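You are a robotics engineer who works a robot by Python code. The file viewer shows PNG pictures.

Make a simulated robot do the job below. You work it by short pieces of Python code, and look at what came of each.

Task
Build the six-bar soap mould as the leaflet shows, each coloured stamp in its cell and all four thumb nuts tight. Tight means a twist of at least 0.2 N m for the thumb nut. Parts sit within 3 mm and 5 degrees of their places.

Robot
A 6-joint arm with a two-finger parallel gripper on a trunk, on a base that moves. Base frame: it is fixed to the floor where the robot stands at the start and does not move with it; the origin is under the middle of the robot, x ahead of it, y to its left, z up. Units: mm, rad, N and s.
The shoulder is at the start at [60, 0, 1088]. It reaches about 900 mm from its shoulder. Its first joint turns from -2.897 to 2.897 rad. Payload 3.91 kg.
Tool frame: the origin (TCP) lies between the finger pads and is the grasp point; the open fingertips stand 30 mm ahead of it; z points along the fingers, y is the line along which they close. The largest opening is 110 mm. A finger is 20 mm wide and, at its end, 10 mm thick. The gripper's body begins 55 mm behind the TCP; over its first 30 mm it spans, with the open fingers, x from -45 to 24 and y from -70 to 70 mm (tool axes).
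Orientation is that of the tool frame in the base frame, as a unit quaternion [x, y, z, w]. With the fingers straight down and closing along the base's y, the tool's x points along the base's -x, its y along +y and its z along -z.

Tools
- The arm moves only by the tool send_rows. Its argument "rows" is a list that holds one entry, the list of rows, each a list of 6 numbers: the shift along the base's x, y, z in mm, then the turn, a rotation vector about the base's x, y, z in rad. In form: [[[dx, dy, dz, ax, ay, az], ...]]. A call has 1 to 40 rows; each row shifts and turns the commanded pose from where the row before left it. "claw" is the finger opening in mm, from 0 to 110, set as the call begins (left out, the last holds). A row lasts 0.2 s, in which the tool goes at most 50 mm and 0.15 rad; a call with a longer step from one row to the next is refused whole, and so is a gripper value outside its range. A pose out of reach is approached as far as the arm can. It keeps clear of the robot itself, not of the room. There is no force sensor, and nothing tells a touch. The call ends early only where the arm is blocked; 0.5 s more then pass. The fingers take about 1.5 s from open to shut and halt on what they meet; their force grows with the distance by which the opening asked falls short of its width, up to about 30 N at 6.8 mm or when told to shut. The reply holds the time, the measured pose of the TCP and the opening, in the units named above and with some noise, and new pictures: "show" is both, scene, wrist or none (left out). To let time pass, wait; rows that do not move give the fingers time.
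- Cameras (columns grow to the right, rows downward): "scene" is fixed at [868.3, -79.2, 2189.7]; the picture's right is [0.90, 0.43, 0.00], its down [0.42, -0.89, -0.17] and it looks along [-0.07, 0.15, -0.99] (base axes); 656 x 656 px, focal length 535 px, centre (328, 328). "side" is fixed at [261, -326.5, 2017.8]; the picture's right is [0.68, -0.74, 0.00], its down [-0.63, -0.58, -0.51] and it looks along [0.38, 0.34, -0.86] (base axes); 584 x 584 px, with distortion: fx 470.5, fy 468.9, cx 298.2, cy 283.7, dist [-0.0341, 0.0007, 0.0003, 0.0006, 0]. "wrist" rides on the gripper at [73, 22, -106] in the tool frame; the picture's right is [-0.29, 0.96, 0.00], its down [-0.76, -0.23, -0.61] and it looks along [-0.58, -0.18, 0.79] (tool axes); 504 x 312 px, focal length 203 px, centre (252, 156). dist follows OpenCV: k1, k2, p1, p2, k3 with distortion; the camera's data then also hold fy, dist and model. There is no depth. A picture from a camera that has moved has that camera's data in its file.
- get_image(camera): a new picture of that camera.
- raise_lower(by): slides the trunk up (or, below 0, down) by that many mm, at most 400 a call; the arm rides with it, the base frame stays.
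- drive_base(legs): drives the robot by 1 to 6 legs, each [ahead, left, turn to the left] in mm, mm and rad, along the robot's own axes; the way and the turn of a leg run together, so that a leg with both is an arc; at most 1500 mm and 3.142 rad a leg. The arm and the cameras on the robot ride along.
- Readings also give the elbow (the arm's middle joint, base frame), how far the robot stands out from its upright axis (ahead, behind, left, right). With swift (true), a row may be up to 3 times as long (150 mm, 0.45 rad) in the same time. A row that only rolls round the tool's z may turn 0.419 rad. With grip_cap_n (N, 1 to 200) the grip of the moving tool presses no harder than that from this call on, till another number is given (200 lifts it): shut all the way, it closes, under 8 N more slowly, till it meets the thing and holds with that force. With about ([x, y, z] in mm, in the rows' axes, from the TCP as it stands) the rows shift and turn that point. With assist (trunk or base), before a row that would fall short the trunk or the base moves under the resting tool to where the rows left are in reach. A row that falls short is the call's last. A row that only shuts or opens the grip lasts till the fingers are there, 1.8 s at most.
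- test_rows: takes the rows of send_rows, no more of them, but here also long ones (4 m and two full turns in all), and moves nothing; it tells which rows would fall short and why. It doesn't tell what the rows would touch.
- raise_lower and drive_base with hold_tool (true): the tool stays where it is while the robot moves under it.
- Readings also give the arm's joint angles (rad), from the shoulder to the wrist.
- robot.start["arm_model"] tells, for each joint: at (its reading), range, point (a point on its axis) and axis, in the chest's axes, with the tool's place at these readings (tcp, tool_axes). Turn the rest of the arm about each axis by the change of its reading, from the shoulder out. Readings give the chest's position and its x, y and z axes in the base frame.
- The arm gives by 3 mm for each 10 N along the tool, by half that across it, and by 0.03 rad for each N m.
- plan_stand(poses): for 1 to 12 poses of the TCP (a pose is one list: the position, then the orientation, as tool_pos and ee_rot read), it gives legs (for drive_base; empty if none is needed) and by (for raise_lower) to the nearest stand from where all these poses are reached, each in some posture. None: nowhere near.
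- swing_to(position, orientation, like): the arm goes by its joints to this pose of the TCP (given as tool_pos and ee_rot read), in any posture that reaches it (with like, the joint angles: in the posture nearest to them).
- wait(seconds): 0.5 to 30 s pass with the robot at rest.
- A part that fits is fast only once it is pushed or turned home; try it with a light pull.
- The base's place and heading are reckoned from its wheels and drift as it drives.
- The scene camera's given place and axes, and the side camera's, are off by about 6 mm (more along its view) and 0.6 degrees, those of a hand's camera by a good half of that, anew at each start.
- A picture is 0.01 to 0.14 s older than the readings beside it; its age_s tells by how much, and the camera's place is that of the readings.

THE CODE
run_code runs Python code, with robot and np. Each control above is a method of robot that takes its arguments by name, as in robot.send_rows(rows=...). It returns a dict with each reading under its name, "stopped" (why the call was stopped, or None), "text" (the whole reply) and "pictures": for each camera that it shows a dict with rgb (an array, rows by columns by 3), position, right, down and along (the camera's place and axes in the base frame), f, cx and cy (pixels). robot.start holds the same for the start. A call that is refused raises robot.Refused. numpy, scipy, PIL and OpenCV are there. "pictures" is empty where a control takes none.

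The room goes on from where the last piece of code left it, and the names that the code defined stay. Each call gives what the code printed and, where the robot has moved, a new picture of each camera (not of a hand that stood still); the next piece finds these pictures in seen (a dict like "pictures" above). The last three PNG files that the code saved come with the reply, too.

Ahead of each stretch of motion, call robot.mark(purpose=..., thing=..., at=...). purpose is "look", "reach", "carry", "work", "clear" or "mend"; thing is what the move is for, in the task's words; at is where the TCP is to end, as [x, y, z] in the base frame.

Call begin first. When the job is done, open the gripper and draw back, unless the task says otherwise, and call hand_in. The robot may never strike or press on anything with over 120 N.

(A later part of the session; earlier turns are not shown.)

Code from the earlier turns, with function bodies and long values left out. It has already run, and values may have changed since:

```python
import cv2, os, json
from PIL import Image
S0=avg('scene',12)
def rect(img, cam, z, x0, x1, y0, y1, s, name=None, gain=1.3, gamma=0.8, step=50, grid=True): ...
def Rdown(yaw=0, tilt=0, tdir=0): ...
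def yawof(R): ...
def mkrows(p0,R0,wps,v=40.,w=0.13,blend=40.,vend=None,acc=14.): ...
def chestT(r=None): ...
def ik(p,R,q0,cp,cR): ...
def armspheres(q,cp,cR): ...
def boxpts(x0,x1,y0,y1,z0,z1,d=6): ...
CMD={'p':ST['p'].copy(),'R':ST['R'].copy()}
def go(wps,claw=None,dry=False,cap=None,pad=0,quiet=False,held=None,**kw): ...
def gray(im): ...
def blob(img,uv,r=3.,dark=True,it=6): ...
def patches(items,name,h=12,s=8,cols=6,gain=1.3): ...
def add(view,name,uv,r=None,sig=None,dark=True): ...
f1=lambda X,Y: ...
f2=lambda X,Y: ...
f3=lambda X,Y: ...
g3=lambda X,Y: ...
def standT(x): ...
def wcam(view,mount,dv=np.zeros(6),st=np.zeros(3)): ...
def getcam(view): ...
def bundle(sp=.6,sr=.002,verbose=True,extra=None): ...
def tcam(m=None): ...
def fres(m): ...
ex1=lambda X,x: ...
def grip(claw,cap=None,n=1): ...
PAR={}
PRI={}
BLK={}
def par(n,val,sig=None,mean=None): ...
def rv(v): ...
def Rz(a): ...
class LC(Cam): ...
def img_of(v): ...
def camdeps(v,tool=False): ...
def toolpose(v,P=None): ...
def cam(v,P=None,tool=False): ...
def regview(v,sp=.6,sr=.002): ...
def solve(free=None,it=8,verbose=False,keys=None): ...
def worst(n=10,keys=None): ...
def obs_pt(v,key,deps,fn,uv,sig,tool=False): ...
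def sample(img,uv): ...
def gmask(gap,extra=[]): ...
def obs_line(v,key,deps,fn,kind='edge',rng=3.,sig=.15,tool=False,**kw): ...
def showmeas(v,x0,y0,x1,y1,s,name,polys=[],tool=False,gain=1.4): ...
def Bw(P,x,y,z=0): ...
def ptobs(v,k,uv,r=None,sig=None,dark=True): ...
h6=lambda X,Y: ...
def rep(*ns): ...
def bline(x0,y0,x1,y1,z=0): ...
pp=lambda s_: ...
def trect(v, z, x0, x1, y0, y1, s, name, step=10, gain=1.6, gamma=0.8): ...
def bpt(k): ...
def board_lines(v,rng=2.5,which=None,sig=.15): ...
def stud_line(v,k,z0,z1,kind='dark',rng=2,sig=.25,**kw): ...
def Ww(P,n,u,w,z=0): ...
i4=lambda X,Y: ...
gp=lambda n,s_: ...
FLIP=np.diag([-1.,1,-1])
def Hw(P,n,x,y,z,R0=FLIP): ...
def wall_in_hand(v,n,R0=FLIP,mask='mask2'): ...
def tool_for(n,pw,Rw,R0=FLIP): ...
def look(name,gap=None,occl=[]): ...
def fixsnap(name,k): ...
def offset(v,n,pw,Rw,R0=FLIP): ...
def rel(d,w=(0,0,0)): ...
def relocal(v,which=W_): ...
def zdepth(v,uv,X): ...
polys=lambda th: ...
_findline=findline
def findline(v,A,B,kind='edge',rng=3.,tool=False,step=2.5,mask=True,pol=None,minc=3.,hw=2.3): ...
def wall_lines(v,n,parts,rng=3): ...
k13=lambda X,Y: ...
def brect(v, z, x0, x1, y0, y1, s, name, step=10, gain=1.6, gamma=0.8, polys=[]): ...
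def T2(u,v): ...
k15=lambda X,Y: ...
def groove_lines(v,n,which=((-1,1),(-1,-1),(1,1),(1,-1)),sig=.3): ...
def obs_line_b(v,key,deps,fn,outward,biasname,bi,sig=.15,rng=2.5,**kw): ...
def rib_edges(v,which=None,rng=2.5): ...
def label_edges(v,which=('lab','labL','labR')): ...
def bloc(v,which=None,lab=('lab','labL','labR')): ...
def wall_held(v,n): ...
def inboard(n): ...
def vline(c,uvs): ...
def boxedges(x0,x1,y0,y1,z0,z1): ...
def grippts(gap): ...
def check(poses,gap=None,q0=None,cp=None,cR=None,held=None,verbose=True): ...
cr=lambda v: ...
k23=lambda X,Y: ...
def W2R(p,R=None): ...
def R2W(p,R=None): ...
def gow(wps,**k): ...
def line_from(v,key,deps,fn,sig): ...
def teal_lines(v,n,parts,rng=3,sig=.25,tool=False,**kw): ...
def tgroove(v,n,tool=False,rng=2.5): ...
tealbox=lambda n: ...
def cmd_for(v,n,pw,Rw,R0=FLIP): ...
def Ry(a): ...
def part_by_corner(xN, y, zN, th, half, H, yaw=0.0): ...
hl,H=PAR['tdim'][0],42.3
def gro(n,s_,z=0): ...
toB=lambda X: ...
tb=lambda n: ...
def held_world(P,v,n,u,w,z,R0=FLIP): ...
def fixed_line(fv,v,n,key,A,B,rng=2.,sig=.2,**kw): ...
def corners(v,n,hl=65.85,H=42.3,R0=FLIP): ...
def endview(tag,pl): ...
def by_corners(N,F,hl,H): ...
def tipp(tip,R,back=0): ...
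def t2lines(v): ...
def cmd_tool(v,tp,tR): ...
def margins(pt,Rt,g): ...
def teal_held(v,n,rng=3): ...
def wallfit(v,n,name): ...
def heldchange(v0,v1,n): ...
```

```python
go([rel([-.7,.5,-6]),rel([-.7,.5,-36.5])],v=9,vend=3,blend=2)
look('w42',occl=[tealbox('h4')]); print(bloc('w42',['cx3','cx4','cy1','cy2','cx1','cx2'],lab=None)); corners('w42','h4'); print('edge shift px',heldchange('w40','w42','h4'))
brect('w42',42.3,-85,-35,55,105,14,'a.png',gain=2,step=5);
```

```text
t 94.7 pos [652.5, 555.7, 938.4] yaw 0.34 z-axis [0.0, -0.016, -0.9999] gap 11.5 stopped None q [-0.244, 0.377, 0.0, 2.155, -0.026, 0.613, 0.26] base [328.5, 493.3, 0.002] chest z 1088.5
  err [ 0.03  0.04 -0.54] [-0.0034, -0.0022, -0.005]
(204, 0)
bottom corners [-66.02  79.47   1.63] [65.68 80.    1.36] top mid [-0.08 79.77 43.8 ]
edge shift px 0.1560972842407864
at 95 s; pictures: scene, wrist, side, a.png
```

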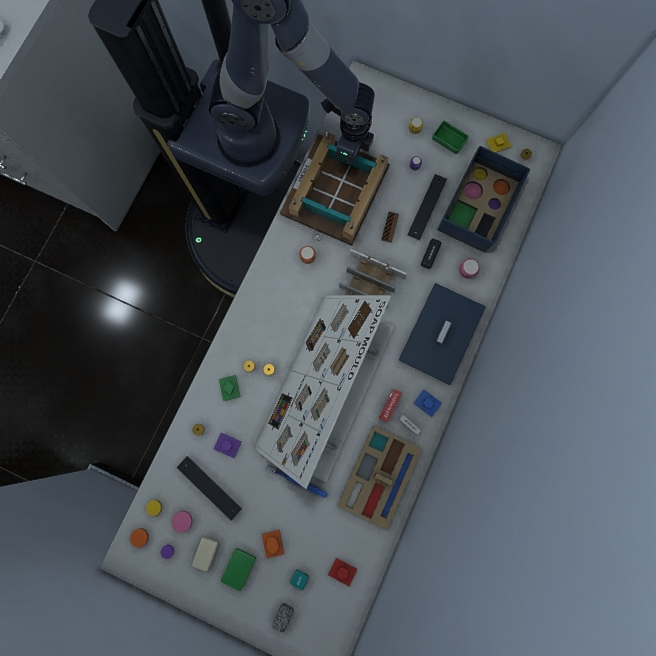

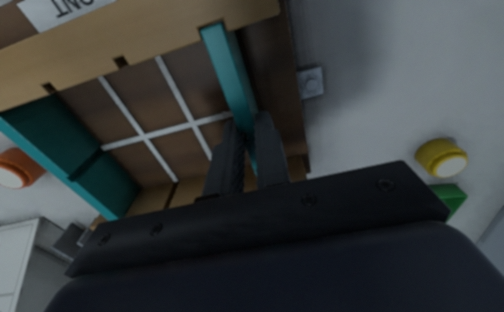

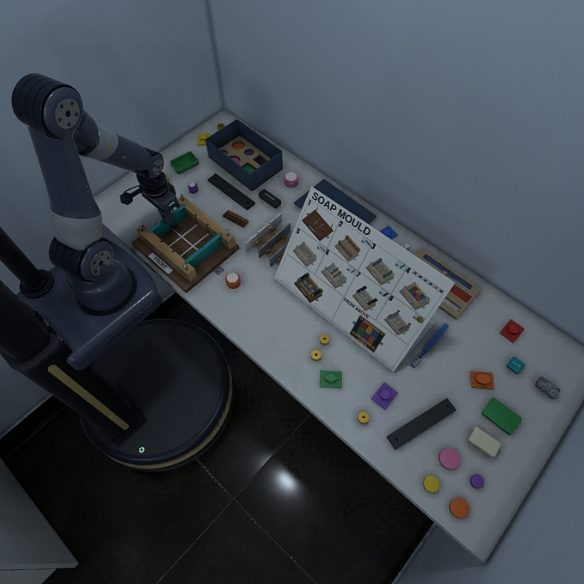

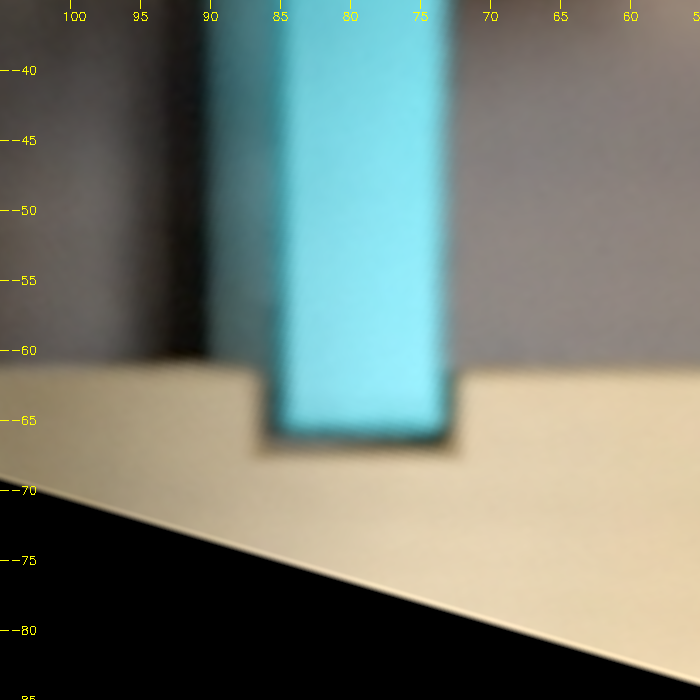

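```python
go([rel([0,.2,-1.3])],v=2,quiet=True)
robot.mark(purpose='clear',thing='end wall',at=W2R([660,556,1000]).tolist())
grip(30); look('w43')
ZT=860.5
Image.fromarray(np.vstack([np.hstack([rect(img_of('w14'),cam('w14'),z,645,720,-280,-205,7,step=10,gain=1.5),rect(img_of('w14'),cam('w14'),z,585,660,-153,-78,7,step=10,gain=1.5),rect(img_of('w2'),cam('w2'),z,585,660,-153,-78,7,step=10,gain=1.5)]) for z in(ZT+3.5,ZT+12)])).save('a.png')
Image.fromarray(np.vstack([np.hstack([rect(S0['rgb'],cam('S'),z,x-37.5,x+37.5,y-37.5,y+37.5,5,step=10,gain=1.5) for x,y in((979,773),(1083,57),(1058,-385),(883,-399))]) for z in(ZT+3.5,ZT+12)])).save('b.png')
rect(img_of('w16'),cam('w16'),ZT+12,845,930,-440,-355,8,'c.png',step=10,gain=1.7);
```

```text
t 95.7 pos [652.7, 556.5, 937.4] yaw 0.57 z-axis [0.0001, -0.02, -0.9998] gap 30.2 stopped None q [-0.25, 0.386, 0.0, 2.155, -0.031, 0.606, 0.269] base [328.5, 493.4, 0.002] chest z 1088.3
at 96 s; pictures: scene, wrist, side, a.png, b.png, c.png
```

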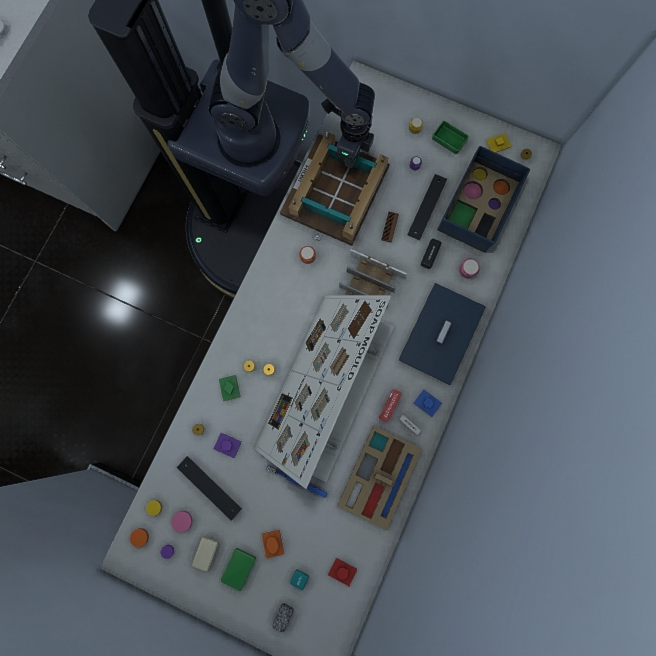

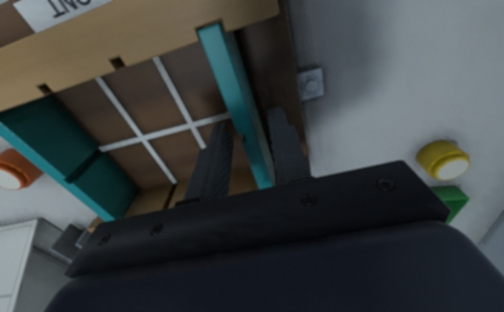

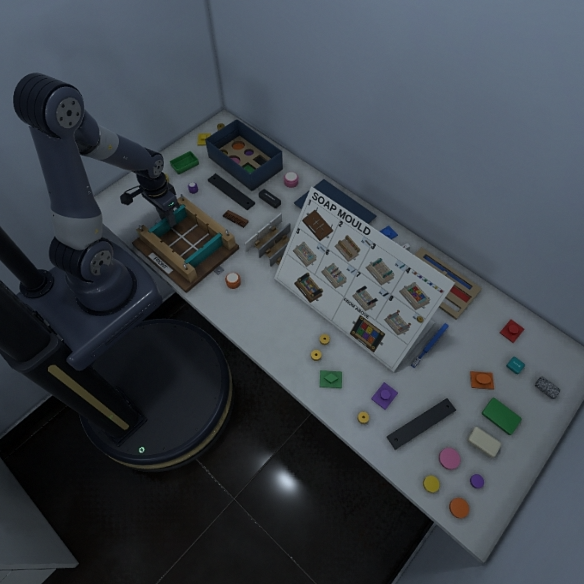

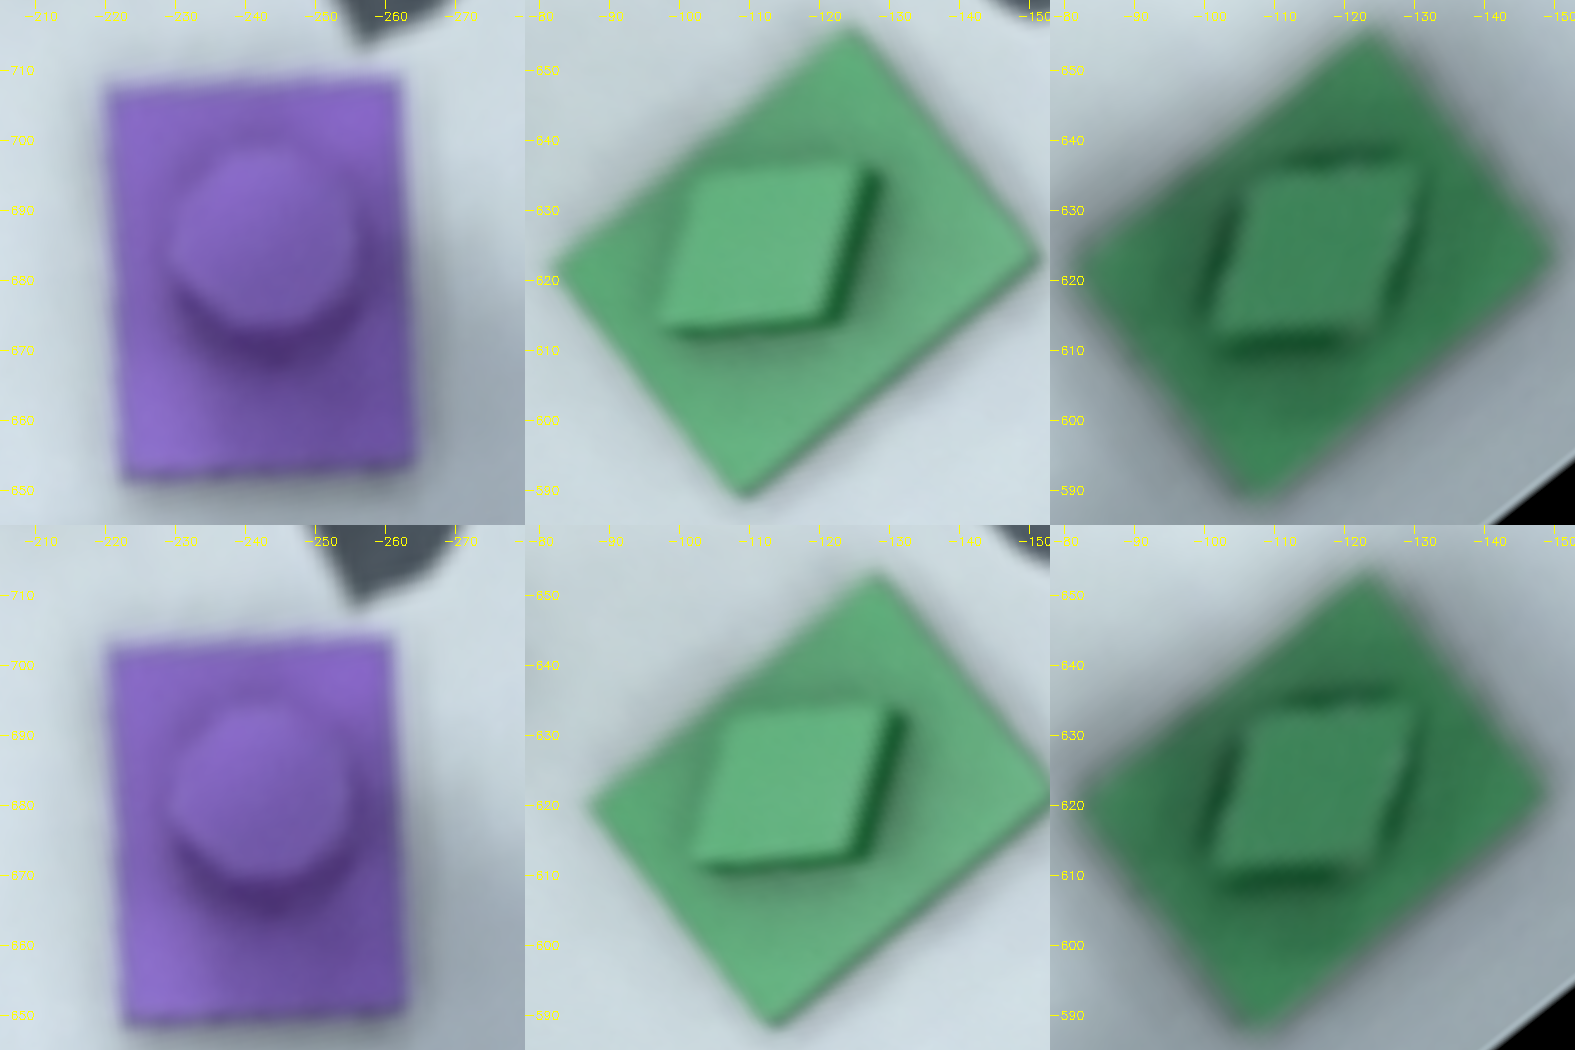

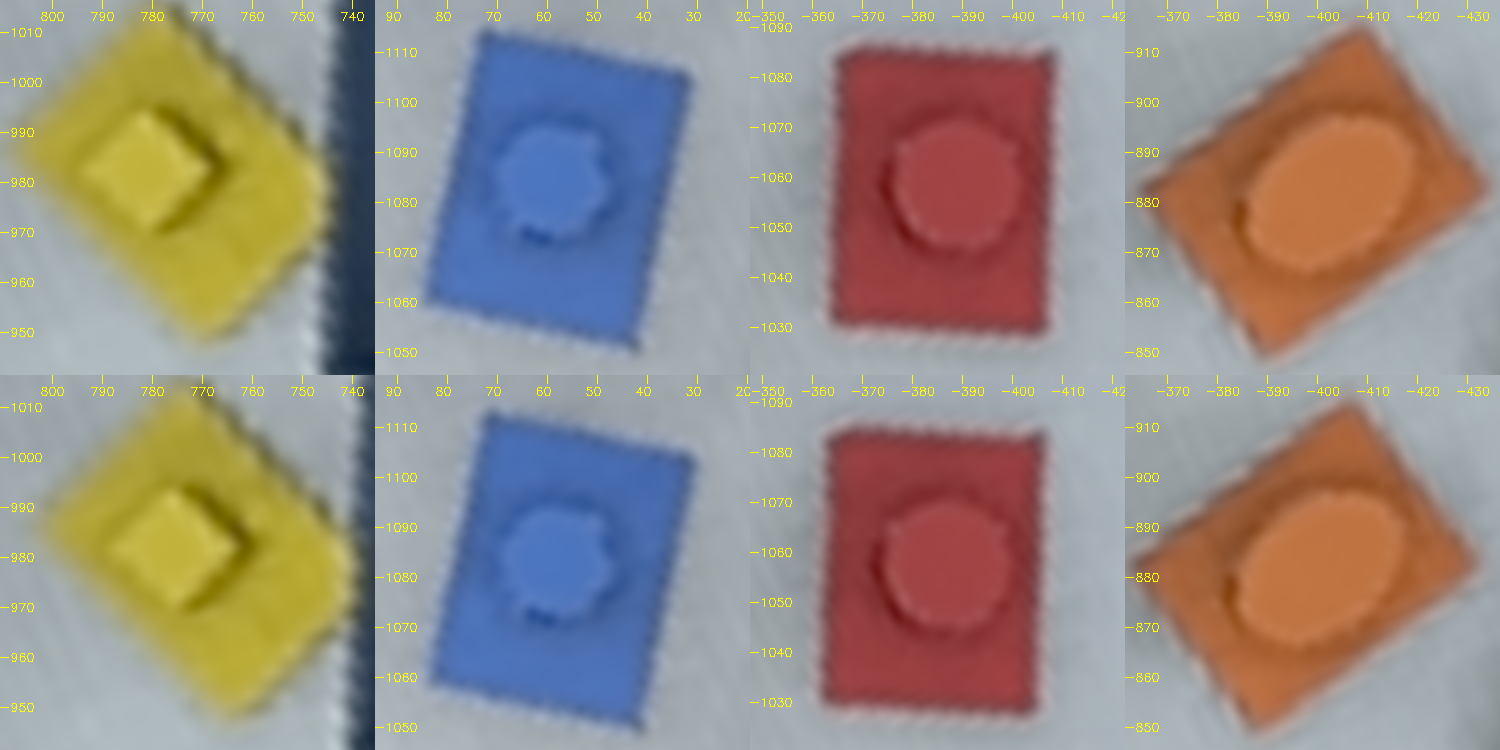

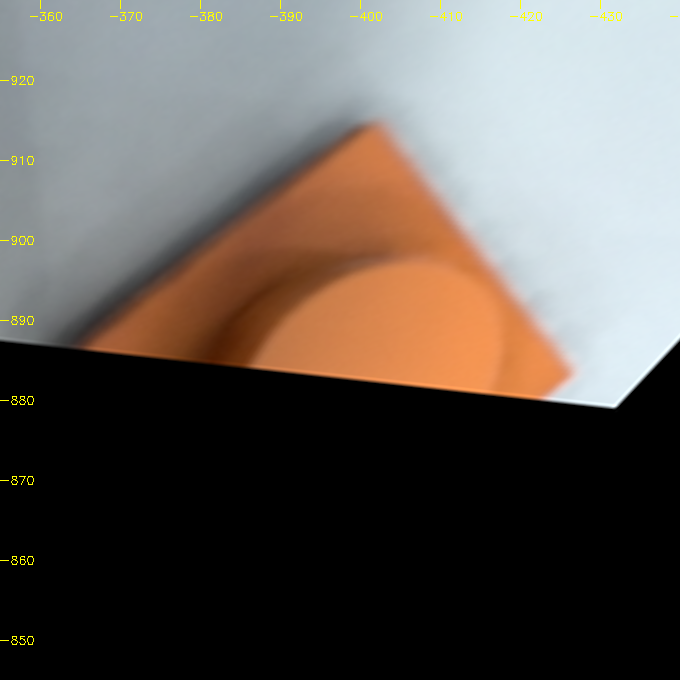

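```python
def xrect(v,x,y0,y1,z0,z1,s,gain=2):
    c=cam(v,tool=True); ys=y0+(np.arange(int((y1-y0)*s))+.5)/s; zs=z0+(np.arange(int((z1-z0)*s))+.5)/s
    Y,Z=np.meshgrid(ys,zs); uv=c.proj(np.stack([np.full_like(Y,x),Y,Z],-1)).astype(np.float32)-.5
    im=cv2.remap(img_of(v).astype(np.float32),uv[...,0],uv[...,1],cv2.INTER_CUBIC); im=(255*np.clip(im*gain/255,0,1)**.8).astype(np.uint8).copy()
    for y in range(int(np.ceil(y0/5))*5,int(y1),5): u=int((y-y0)*s); cv2.line(im,(u,0),(u,8),(255,255,0),1); cv2.putText(im,str(y),(u-8,20),0,.4,(255,0,0),1)
    for z in range(int(np.ceil(z0/5))*5,int(z1),5): w=int((z-z0)*s); cv2.line(im,(0,w),(8,w),(255,255,0),1); cv2.putText(im,str(z),(10,w+4),0,.4,(255,0,0),1)
    return im
rep('fing','mount')
Image.fromarray(np.hstack([xrect('w15',9.7,-50,-20,-50,40,12),xrect('w15',9.7,20,50,-50,40,12),xrect('w27',9.7,-28,28,-50,40,12)])).save('a.png')
```

```text
fing [9.5989, 30.0] sd [0.215, 0.01]
mount [-0.9754, 0.0257, 4.0921, -0.0066, -0.005, -0.0043] sd [0.197, 0.179, 0.373, 0.001, 0.001, 0.001]
at 96 s; pictures: a.png
```

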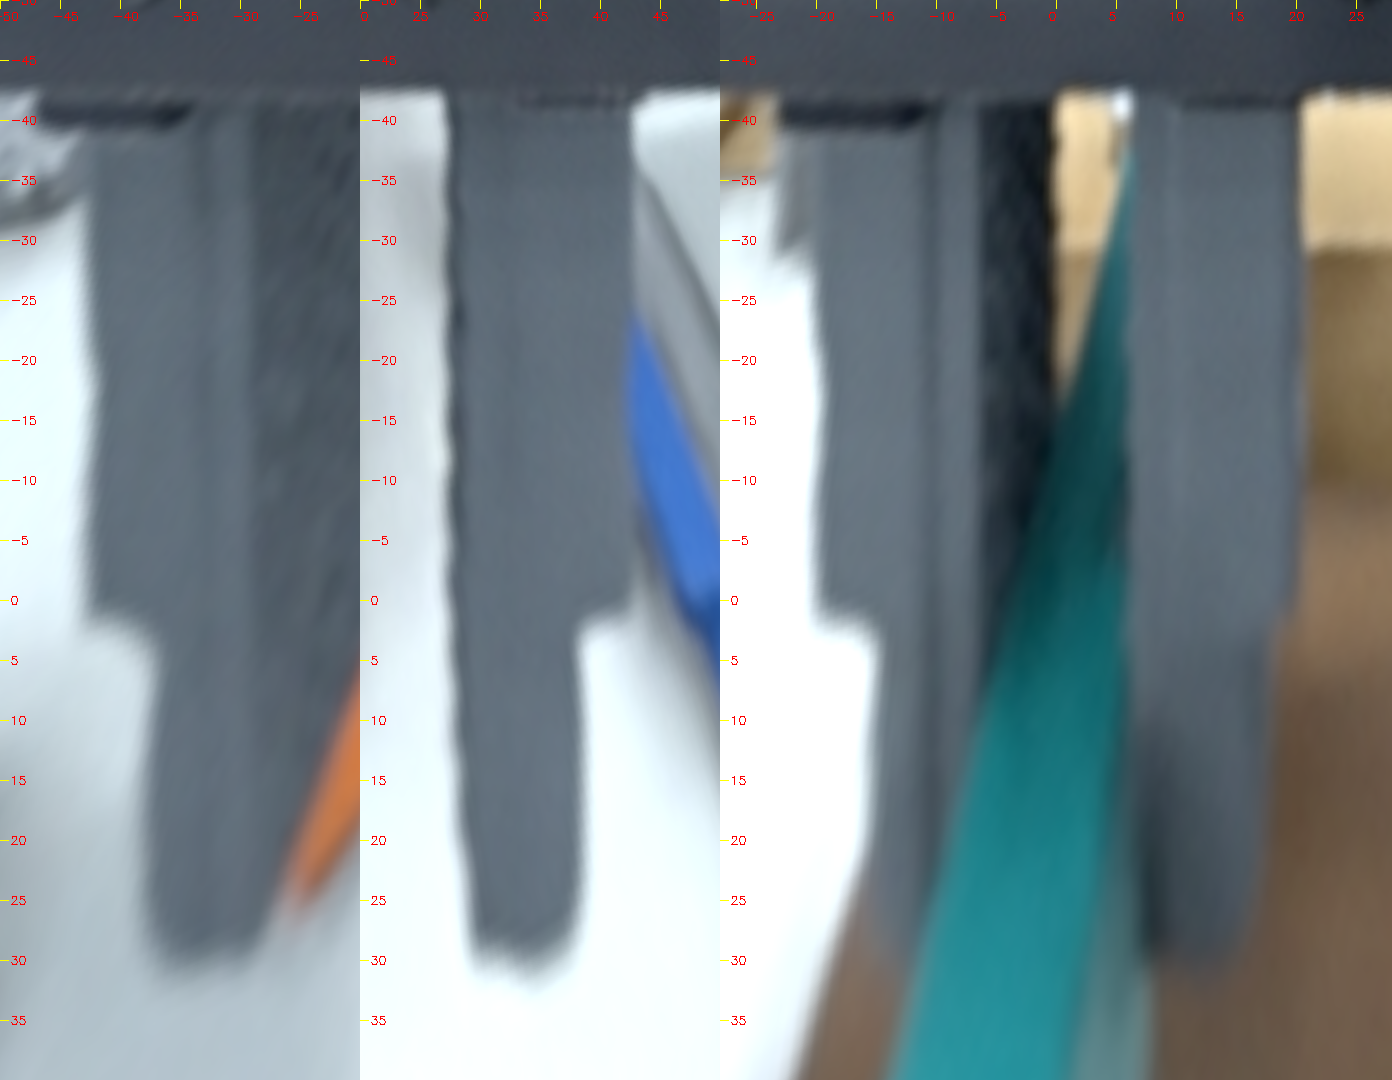

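```python
def grippts(gap):
    h=gap/2; o=[boxpts(-24,24,-55,55,-118,-56),boxpts(-45,-24,-18,18,-110,-60),boxpts(62,98,5,42,-132,-96)]
    for s_ in(1,-1):
        for (t,z0,z1) in((10,2,30.7),(15,-58,2)):
            y=sorted([s_*h,s_*(h+t)]); o.append(boxpts(-10,10,y[0],y[1],z0,z1,4))
    return np.vstack(o)
def checkw(wps,gap=None,held=None,**kw):
    pw,Rw=R2W(CMD['p'],CMD['R']); rows,poses=mkrows(pw,Rw,wps,**kw); cp,cR=R2W(*chestT()); return check(poses,gap=gap,cp=cp,cR=cR,held=held)
POL={'yellow':[.5,.5,-1],'blue':[-1,0,1],'red':[1,-.5,-.5],'orange':[1,-.3,-.7],'green':[-.7,1,-.3],'purple':[.2,-1,.8]}
par('sdim',[27.7,21.2,3.5,11.7,0.],[.5,.5,.7,1,.2])  # half length, half width, plate, knob top, edge bias
def stamp_edges(v,n,col,tool=False,rng=3,R0=FLIP,mask=True,sides=(0,1,2,3),sig=.2,minc=3):
    # frame origin: middle of the plate's underside
    F=(lambda P,u,w,z:Hw(P,n,u,w,z,R0)) if tool else (lambda P,u,w,z:Ww(P,n,u,w,z))
    c=cam(v,tool=tool); o=F(PAR,0,0,0); ax=np.array([F(PAR,1,0,0)-o,F(PAR,0,1,0)-o]); cl=ax@(c.p-o); out=[]
    for i,(k,s_) in enumerate(((0,1),(0,-1),(1,1),(1,-1))):
        if i not in sides: continue
        vis=cl[k]*s_>PAR['sdim'][k]
        def fn(P,k=k,s_=s_,vis=vis):
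            d=P['sdim']; z=0 if vis else d[2]; e=d[1-k]-3
            return (F(P,s_*d[0],-e,z),F(P,s_*d[0],e,z)) if k==0 else (F(P,-e,s_*d[1],z),F(P,e,s_*d[1],z))
        A,B=fn(PAR); U=c.proj(np.array([A,B,(A+B)/2,(A+B)/2-ax[k]*s_])); d=U[1]-U[0]; sg=np.sign(np.array([-d[1],d[0]])@(U[3]-U[2]))
        out.append(obs_line_b(v,n+'e%d'%i,[n,'sdim'],fn,ax[k]*s_,'sdim',4,sig=sig,rng=rng,tool=tool,mask=mask,pol=sg*np.array(POL[col]),minc=minc,step=1.5))
    return out
def newstamp(col,x,y,deg):
    par(col,[x,y,PAR['table'][0],np.radians(deg)],[10,10,5,.3]); BLK['seat',col]=([col,'table'],(lambda col:lambda P:(P[col][2]-P['table'][0])/.05)(col))
def fitstamp(v,col,rngs=(5,2.5),free=None,**kw):
    for r_ in rngs: o=stamp_edges(v,col,col,rng=r_,**kw); solve(free=free or [col])
    print(v,col,o,PAR[col][:3],'deg %.2f'%np.degrees(PAR[col][3]))
newstamp('yellow',982,774,42); newstamp('purple',681,-242,1.8); newstamp('green',622.5,-116,-51); newstamp('orange',882,-399,-53); newstamp('red',1057.5,-386,-2); newstamp('blue',1083,57,-12)
for col in('purple','green'): fitstamp('w14',col)
fitstamp('w2','green'); fitstamp('w1','purple'); fitstamp('w1','green')
for col in('blue','red','orange'): fitstamp('S',col,rngs=(2,1.5))
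fitstamp('S','yellow',rngs=(2,1.5)); fitstamp('D','red',rngs=(1.5,)); fitstamp('D','orange',rngs=(1.5,))
solve(free=['sdim','purple','green','blue','red','orange','yellow']); rep('sdim','purple','green','blue','red','orange','yellow')
c=PAR['yellow']; yw=np.degrees(c[3]); pw,Rw=R2W(CMD['p'],CMD['R'])
wps=[(pw+[3,0,70],Rdown(1)),([850,680,1020],Rdown(30)),([c[0]-12,c[1]-12,1000],Rdown(yw)),([c[0],c[1],960],Rdown(yw))]
checkw(wps+[([c[0],c[1],896],Rdown(yw))],gap=34,blend=40);
```

```text
w14 purple [13, 20, 24, 24] [ 680.94 -242.21  861.09] deg 2.52
w14 green [18, 20, 30, 33] [ 622.81 -116.34  861.08] deg -50.85
w2 green [19, 19, 21, 23] [ 622.63 -116.11  861.03] deg -50.81
w1 purple [10, 11, 15, 14] [ 681.02 -242.24  861.08] deg 2.48
w1 green [11, 10, 20, 18] [ 622.64 -116.12  861.03] deg -50.84
S blue [9, 9, 13, 13] [1082.85   58.2   861.1 ] deg -12.02
S red [10, 10, 14, 14] [1057.33 -386.39  861.1 ] deg -1.85
S orange [10, 10, 14, 14] [ 882.08 -400.09  861.1 ] deg -52.13
S yellow [8, 7, 11, 11] [981.78 774.85 861.1 ] deg 45.15
D red [9, 9, 10, 10] [1057.19 -386.6   861.09] deg -1.84
D orange [9, 9, 12, 13] [ 881.66 -400.26  861.08] deg -52.19
sdim [27.6851, 21.1558, 1.6568, 11.7, 0.0457] sd [0.107, 0.106, 0.257, 1.0, 0.051]
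purple [681.3785, -242.343, 861.0976, 0.0411] sd [0.114, 0.09, 0.05, 0.005]
green [622.7523, -115.8332, 861.0976, -0.8877] sd [0.07, 0.078, 0.049, 0.004]
blue [1083.0105, 58.3023, 861.1007, -0.2098] sd [0.199, 0.204, 0.05, 0.01]
red [1057.494, -386.759, 861.1004, -0.0325] sd [0.16, 0.138, 0.05, 0.007]
orange [881.8811, -400.4328, 861.0934, -0.9109] sd [0.146, 0.143, 0.05, 0.007]
yellow [981.8596, 775.4793, 861.1004, 0.7887] sd [0.233, 0.249, 0.05, 0.012]
n 17 ikerr 0.0 arm-leaf 347 grip-leaf 321 back 106 left 12 zmin 865.3 
 q min [-0.45  0.24  0.    0.48 -0.01  0.66 -0.34] 
 q max [-0.24  1.31  0.    2.15  0.    1.44  0.24] end [-0.45  1.31  0.    0.5   0.    1.33 -0.33]
at 96 s; pictures: none, as the robot has not moved
```

```python
import inspect
import os
print([f for f in os.listdir('.') if f.endswith('.png')][:200])
a=robot.get_image(camera='scene'); b=robot.get_image(camera='side')
Image.fromarray(a['pictures']['scene']['rgb']).resize((1312,1312),Image.BICUBIC).save('sc.png')
Image.fromarray(b['pictures']['side']['rgb']).resize((1168,1168),Image.BICUBIC).save('sd.png')
print(wps, PAR['sdim'])
print(os.getcwd())
```

```text
['a.png', 'c.png', 'b.png']
[(array([ 654.98,  546.9 , 1007.64]), array([[-1.  , -0.02,  0.  ],
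       [-0.02,  1.  ,  0.  ],
       [ 0.  ,  0.  , -1.  ]])), ([850, 680, 1020], array([[-0.87, -0.5 ,  0.  ],
       [-0.5 ,  0.87,  0.  ],
       [ 0.  ,  0.  , -1.  ]])), ([np.float64(969.8595657342561), np.float64(763.4792655305912), 1000], array([[-0.7 , -0.71,  0.  ],
       [-0.71,  0.7 ,  0.  ],
       [ 0.  ,  0.  , -1.  ]])), ([np.float64(981.8595657342561), np.float64(775.4792655305912), 960], array([[-0.7 , -0.71,  0.  ],
       [-0.71,  0.7 ,  0.  ],
       [ 0.  ,  0.  , -1.  ]]))] [27.69 21.16  1.66 11.7   0.05]
/workdir/runs/start0
at 96 s; pictures: sc.png, sd.png
```

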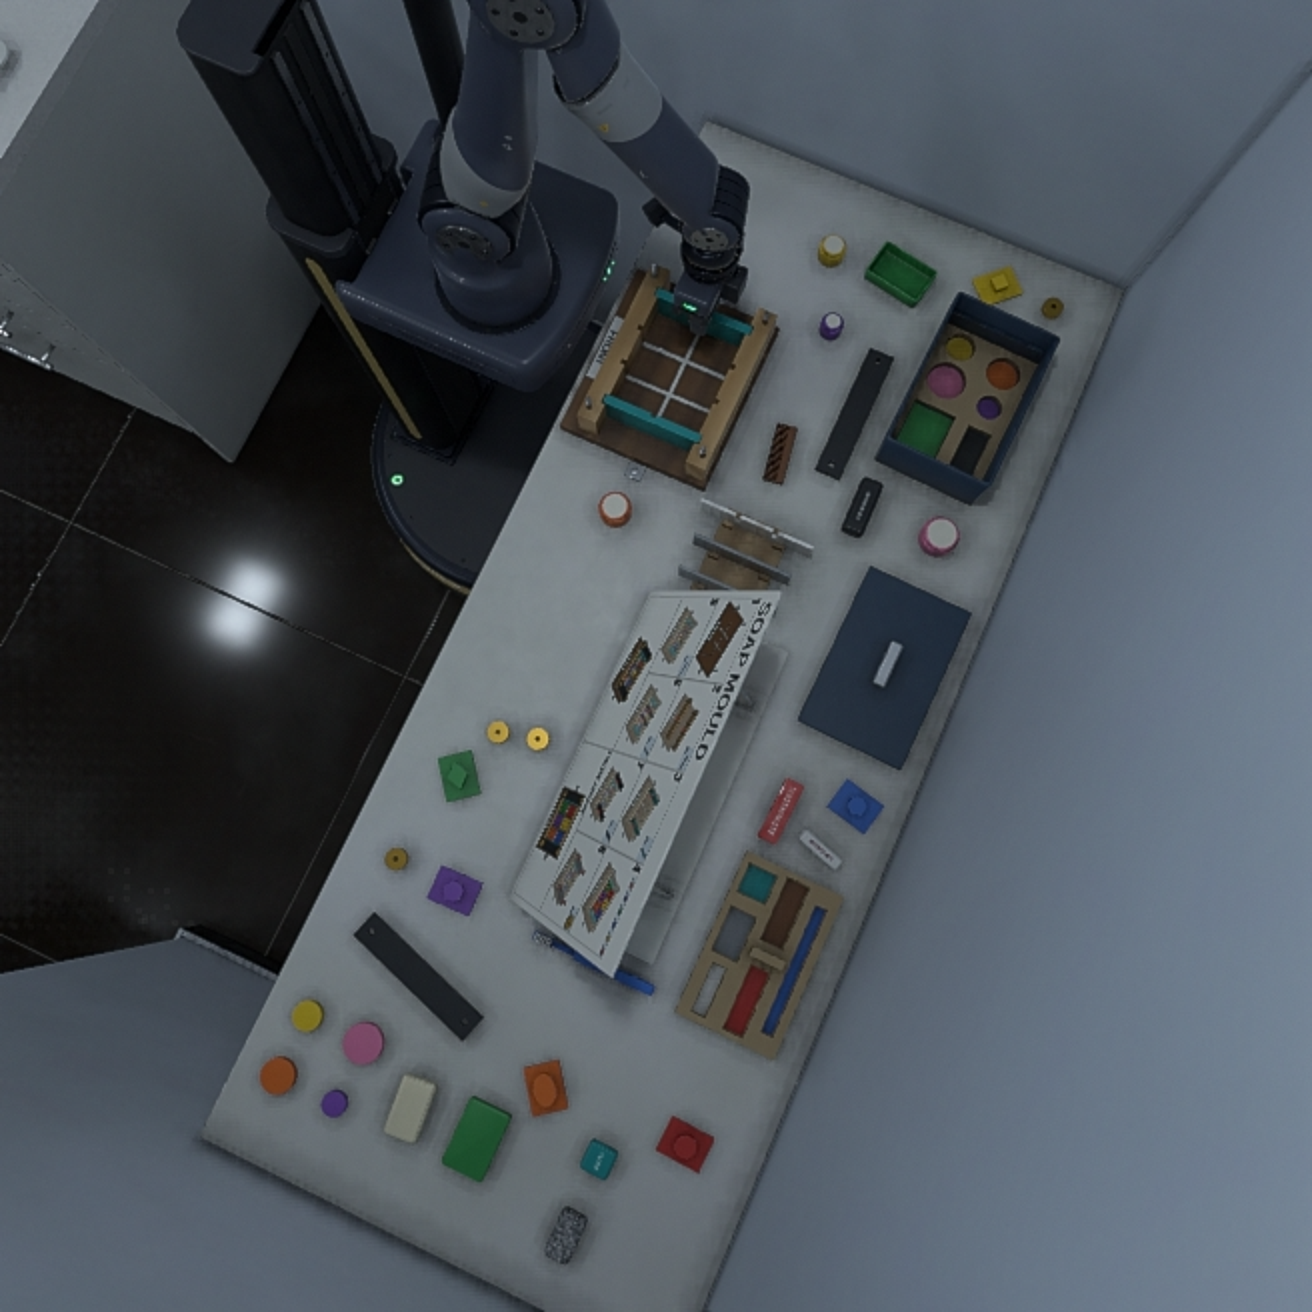

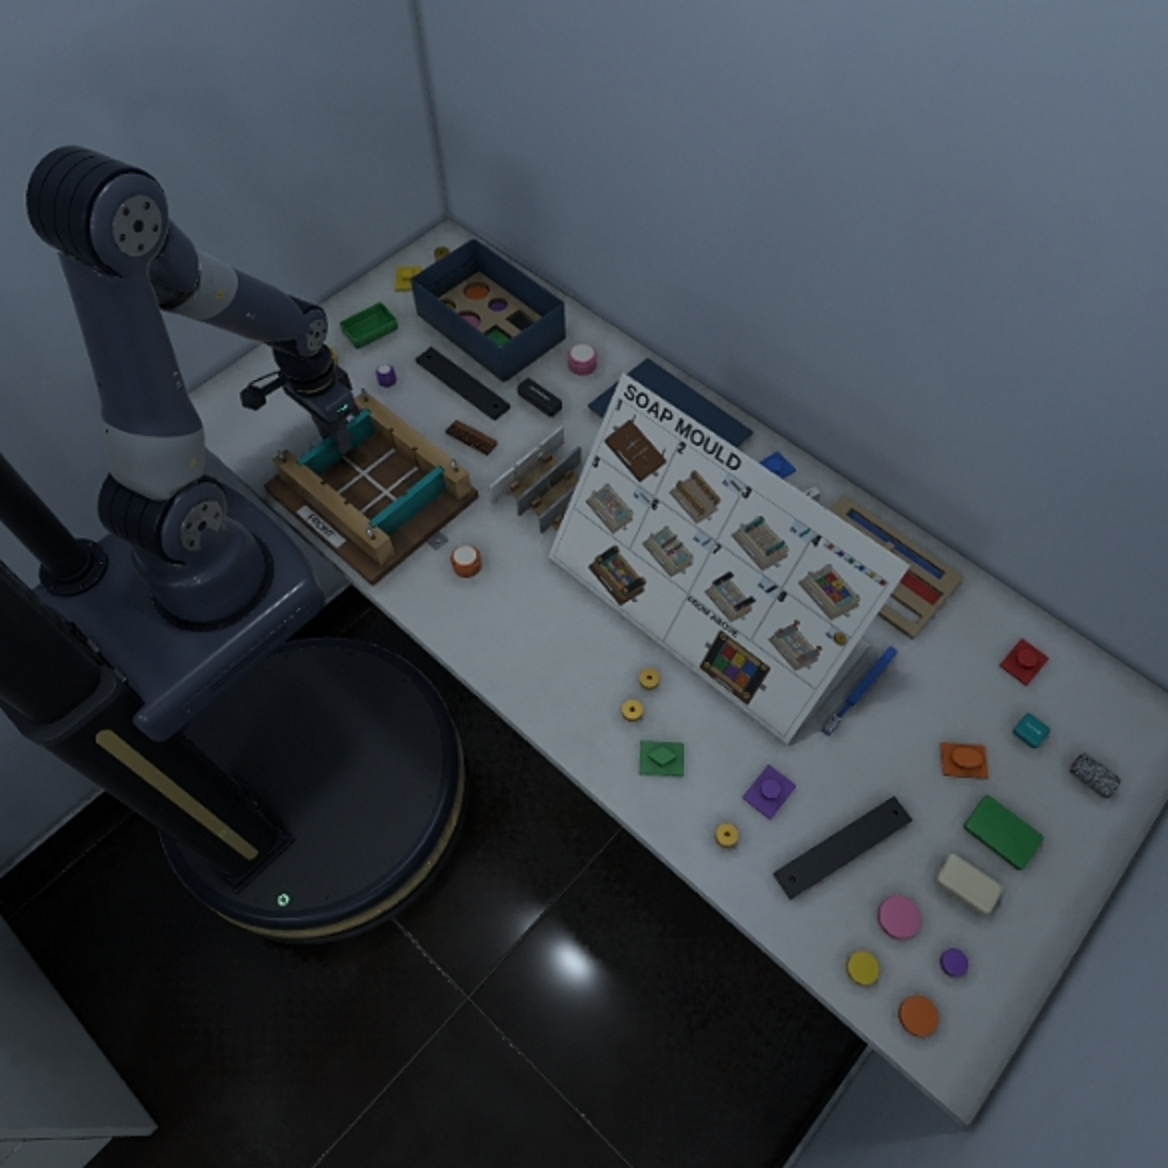

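```python
c=PAR['yellow']
robot.mark(purpose='reach',thing='yellow stamp',at=[float(x) for x in W2R([c[0],c[1],896])])
gow(wps,claw=34,blend=40)
look('w44'); Image.fromarray(cv2.resize(img_of('w44').astype(np.uint8),None,fx=3,fy=3,interpolation=cv2.INTER_CUBIC)).save('a.png')
print(toolpose('w44'))
```

```text
t 99.5 pos [984.6, 783.1, 959.4] yaw 44.41 z-axis [0.0026, -0.0011, -1.0] gap 34.0 stopped None q [-0.452, 1.23, 0.0, 0.469, -0.003, 1.438, -0.325] base [328.5, 493.4, 0.002] chest z 1088.2
  err [ 0.79  0.78 -0.6 ] [-0.0011, -0.0026, -0.0072]
(array([983.16, 776.84, 957.65]), array([[-0.71, -0.71,  0.  ],
       [-0.71,  0.71, -0.  ],
       [-0.  , -0.  , -1.  ]]))
at 100 s; pictures: scene, wrist, side, a.png
```

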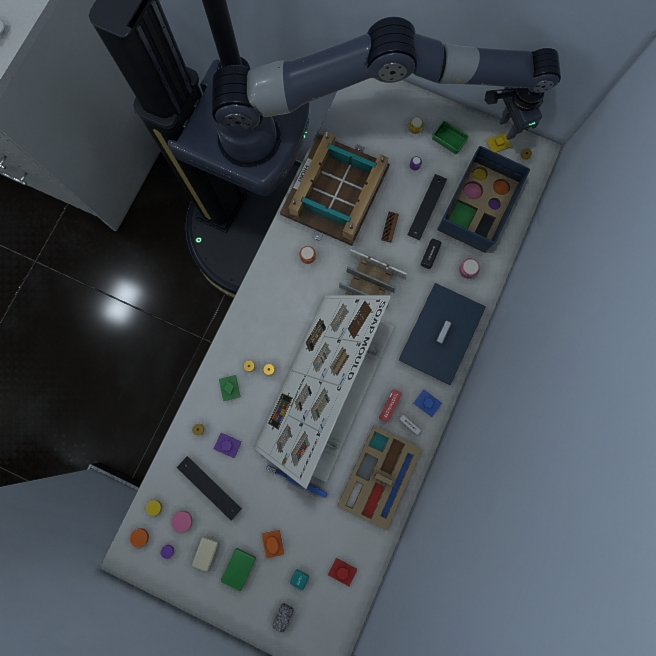

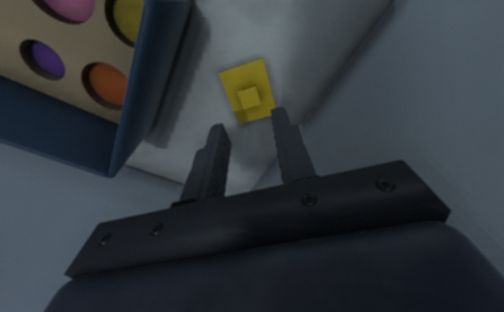

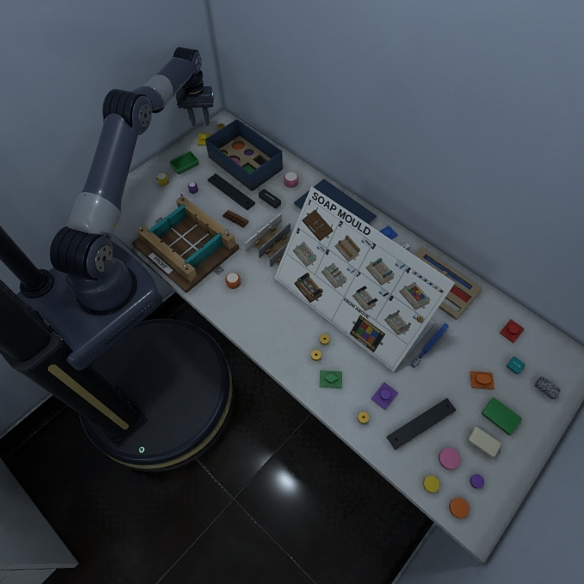

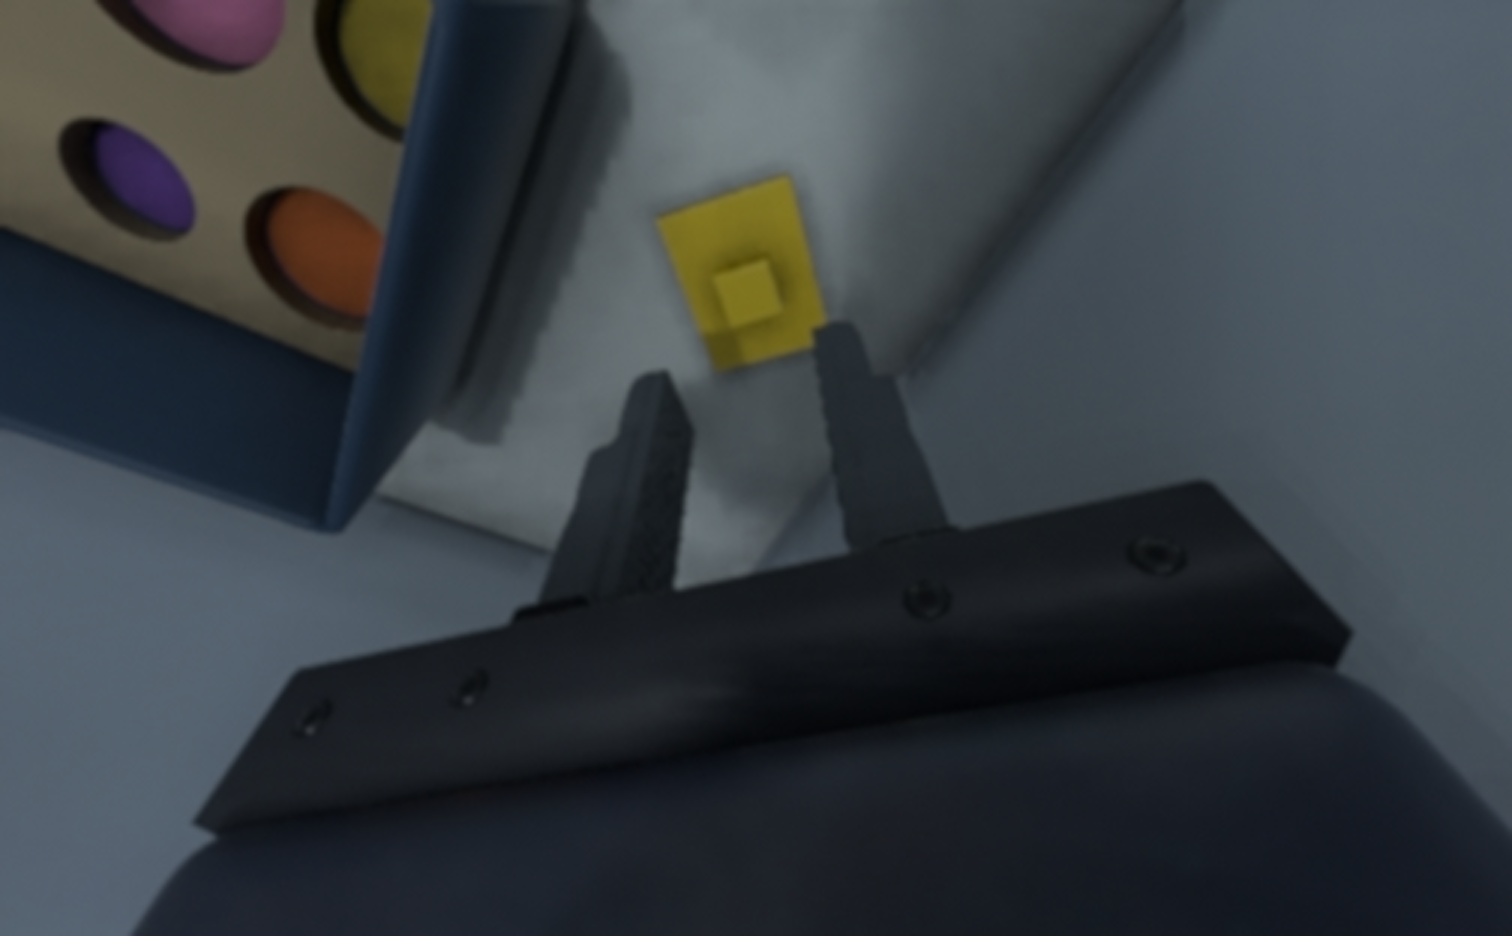

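```python
print([k for k in BLK if 'yellow' in BLK[k][0]]); print(PAR['yellow'],PRI['yellow'],PRI['sdim'])
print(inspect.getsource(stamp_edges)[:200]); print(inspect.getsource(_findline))
fitstamp('w44','yellow')
rep('yellow','sdim'); worst(8,lambda k:k[0]=='w44')
def stpoly(F,d=None,kn=None):
    d=PAR['sdim'] if d is None else d
    return [[F(a*d[0],b*d[1],z) for a,b in((1,1),(1,-1),(-1,-1),(-1,1),(1,1))] for z in (0,d[2])]
showmeas('w44',200,40,300,140,9,'a.png',stpoly(lambda u,w,z:Ww(PAR,'yellow',u,w,z))+[[Ww(PAR,'yellow',a*9,b*9,11.7) for a,b in((1,1),(1,-1),(-1,-1),(-1,1),(1,1))]])
rect(img_of('w44'),cam('w44'),PAR['yellow'][2]+11.7,930,1060,715,845,7,'b.png',step=10)
```

```text
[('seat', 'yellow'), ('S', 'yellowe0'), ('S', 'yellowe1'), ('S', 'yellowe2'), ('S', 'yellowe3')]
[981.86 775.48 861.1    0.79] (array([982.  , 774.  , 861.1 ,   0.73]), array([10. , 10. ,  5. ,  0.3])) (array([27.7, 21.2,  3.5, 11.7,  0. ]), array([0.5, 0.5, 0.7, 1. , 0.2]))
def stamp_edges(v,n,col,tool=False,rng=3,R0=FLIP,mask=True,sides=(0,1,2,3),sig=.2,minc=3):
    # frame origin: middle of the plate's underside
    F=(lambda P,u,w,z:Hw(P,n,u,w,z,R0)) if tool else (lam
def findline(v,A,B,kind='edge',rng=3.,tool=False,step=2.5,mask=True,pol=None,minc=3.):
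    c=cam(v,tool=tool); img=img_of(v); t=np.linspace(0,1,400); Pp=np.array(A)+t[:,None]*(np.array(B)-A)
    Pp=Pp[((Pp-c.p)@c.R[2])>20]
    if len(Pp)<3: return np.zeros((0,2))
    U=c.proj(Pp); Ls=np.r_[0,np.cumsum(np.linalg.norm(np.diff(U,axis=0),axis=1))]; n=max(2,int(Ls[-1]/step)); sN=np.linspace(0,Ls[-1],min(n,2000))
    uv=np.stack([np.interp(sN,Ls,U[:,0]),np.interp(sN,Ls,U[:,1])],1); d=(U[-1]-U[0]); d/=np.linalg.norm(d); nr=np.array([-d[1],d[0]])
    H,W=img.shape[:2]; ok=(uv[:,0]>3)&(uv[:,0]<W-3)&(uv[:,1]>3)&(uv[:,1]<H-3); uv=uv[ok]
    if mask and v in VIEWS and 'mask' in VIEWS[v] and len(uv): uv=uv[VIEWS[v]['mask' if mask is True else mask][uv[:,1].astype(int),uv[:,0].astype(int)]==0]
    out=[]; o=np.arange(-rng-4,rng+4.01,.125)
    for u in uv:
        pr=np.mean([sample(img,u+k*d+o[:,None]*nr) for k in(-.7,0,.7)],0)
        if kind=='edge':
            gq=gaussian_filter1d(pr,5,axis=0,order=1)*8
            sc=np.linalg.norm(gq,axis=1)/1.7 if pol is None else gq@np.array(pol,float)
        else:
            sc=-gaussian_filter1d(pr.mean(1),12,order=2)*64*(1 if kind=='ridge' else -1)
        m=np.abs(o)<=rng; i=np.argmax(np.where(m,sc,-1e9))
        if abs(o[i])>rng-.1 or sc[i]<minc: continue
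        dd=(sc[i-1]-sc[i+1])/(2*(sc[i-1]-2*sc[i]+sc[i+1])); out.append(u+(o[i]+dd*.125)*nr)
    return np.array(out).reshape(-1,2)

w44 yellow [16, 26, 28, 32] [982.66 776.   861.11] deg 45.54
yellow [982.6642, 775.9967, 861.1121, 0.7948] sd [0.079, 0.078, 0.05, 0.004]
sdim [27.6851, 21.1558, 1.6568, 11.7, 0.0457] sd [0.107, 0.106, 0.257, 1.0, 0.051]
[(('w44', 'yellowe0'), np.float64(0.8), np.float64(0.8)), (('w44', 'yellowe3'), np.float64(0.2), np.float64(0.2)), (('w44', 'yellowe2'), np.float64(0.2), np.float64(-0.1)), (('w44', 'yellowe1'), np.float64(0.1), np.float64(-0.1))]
at 100 s; pictures: a.png, b.png
```

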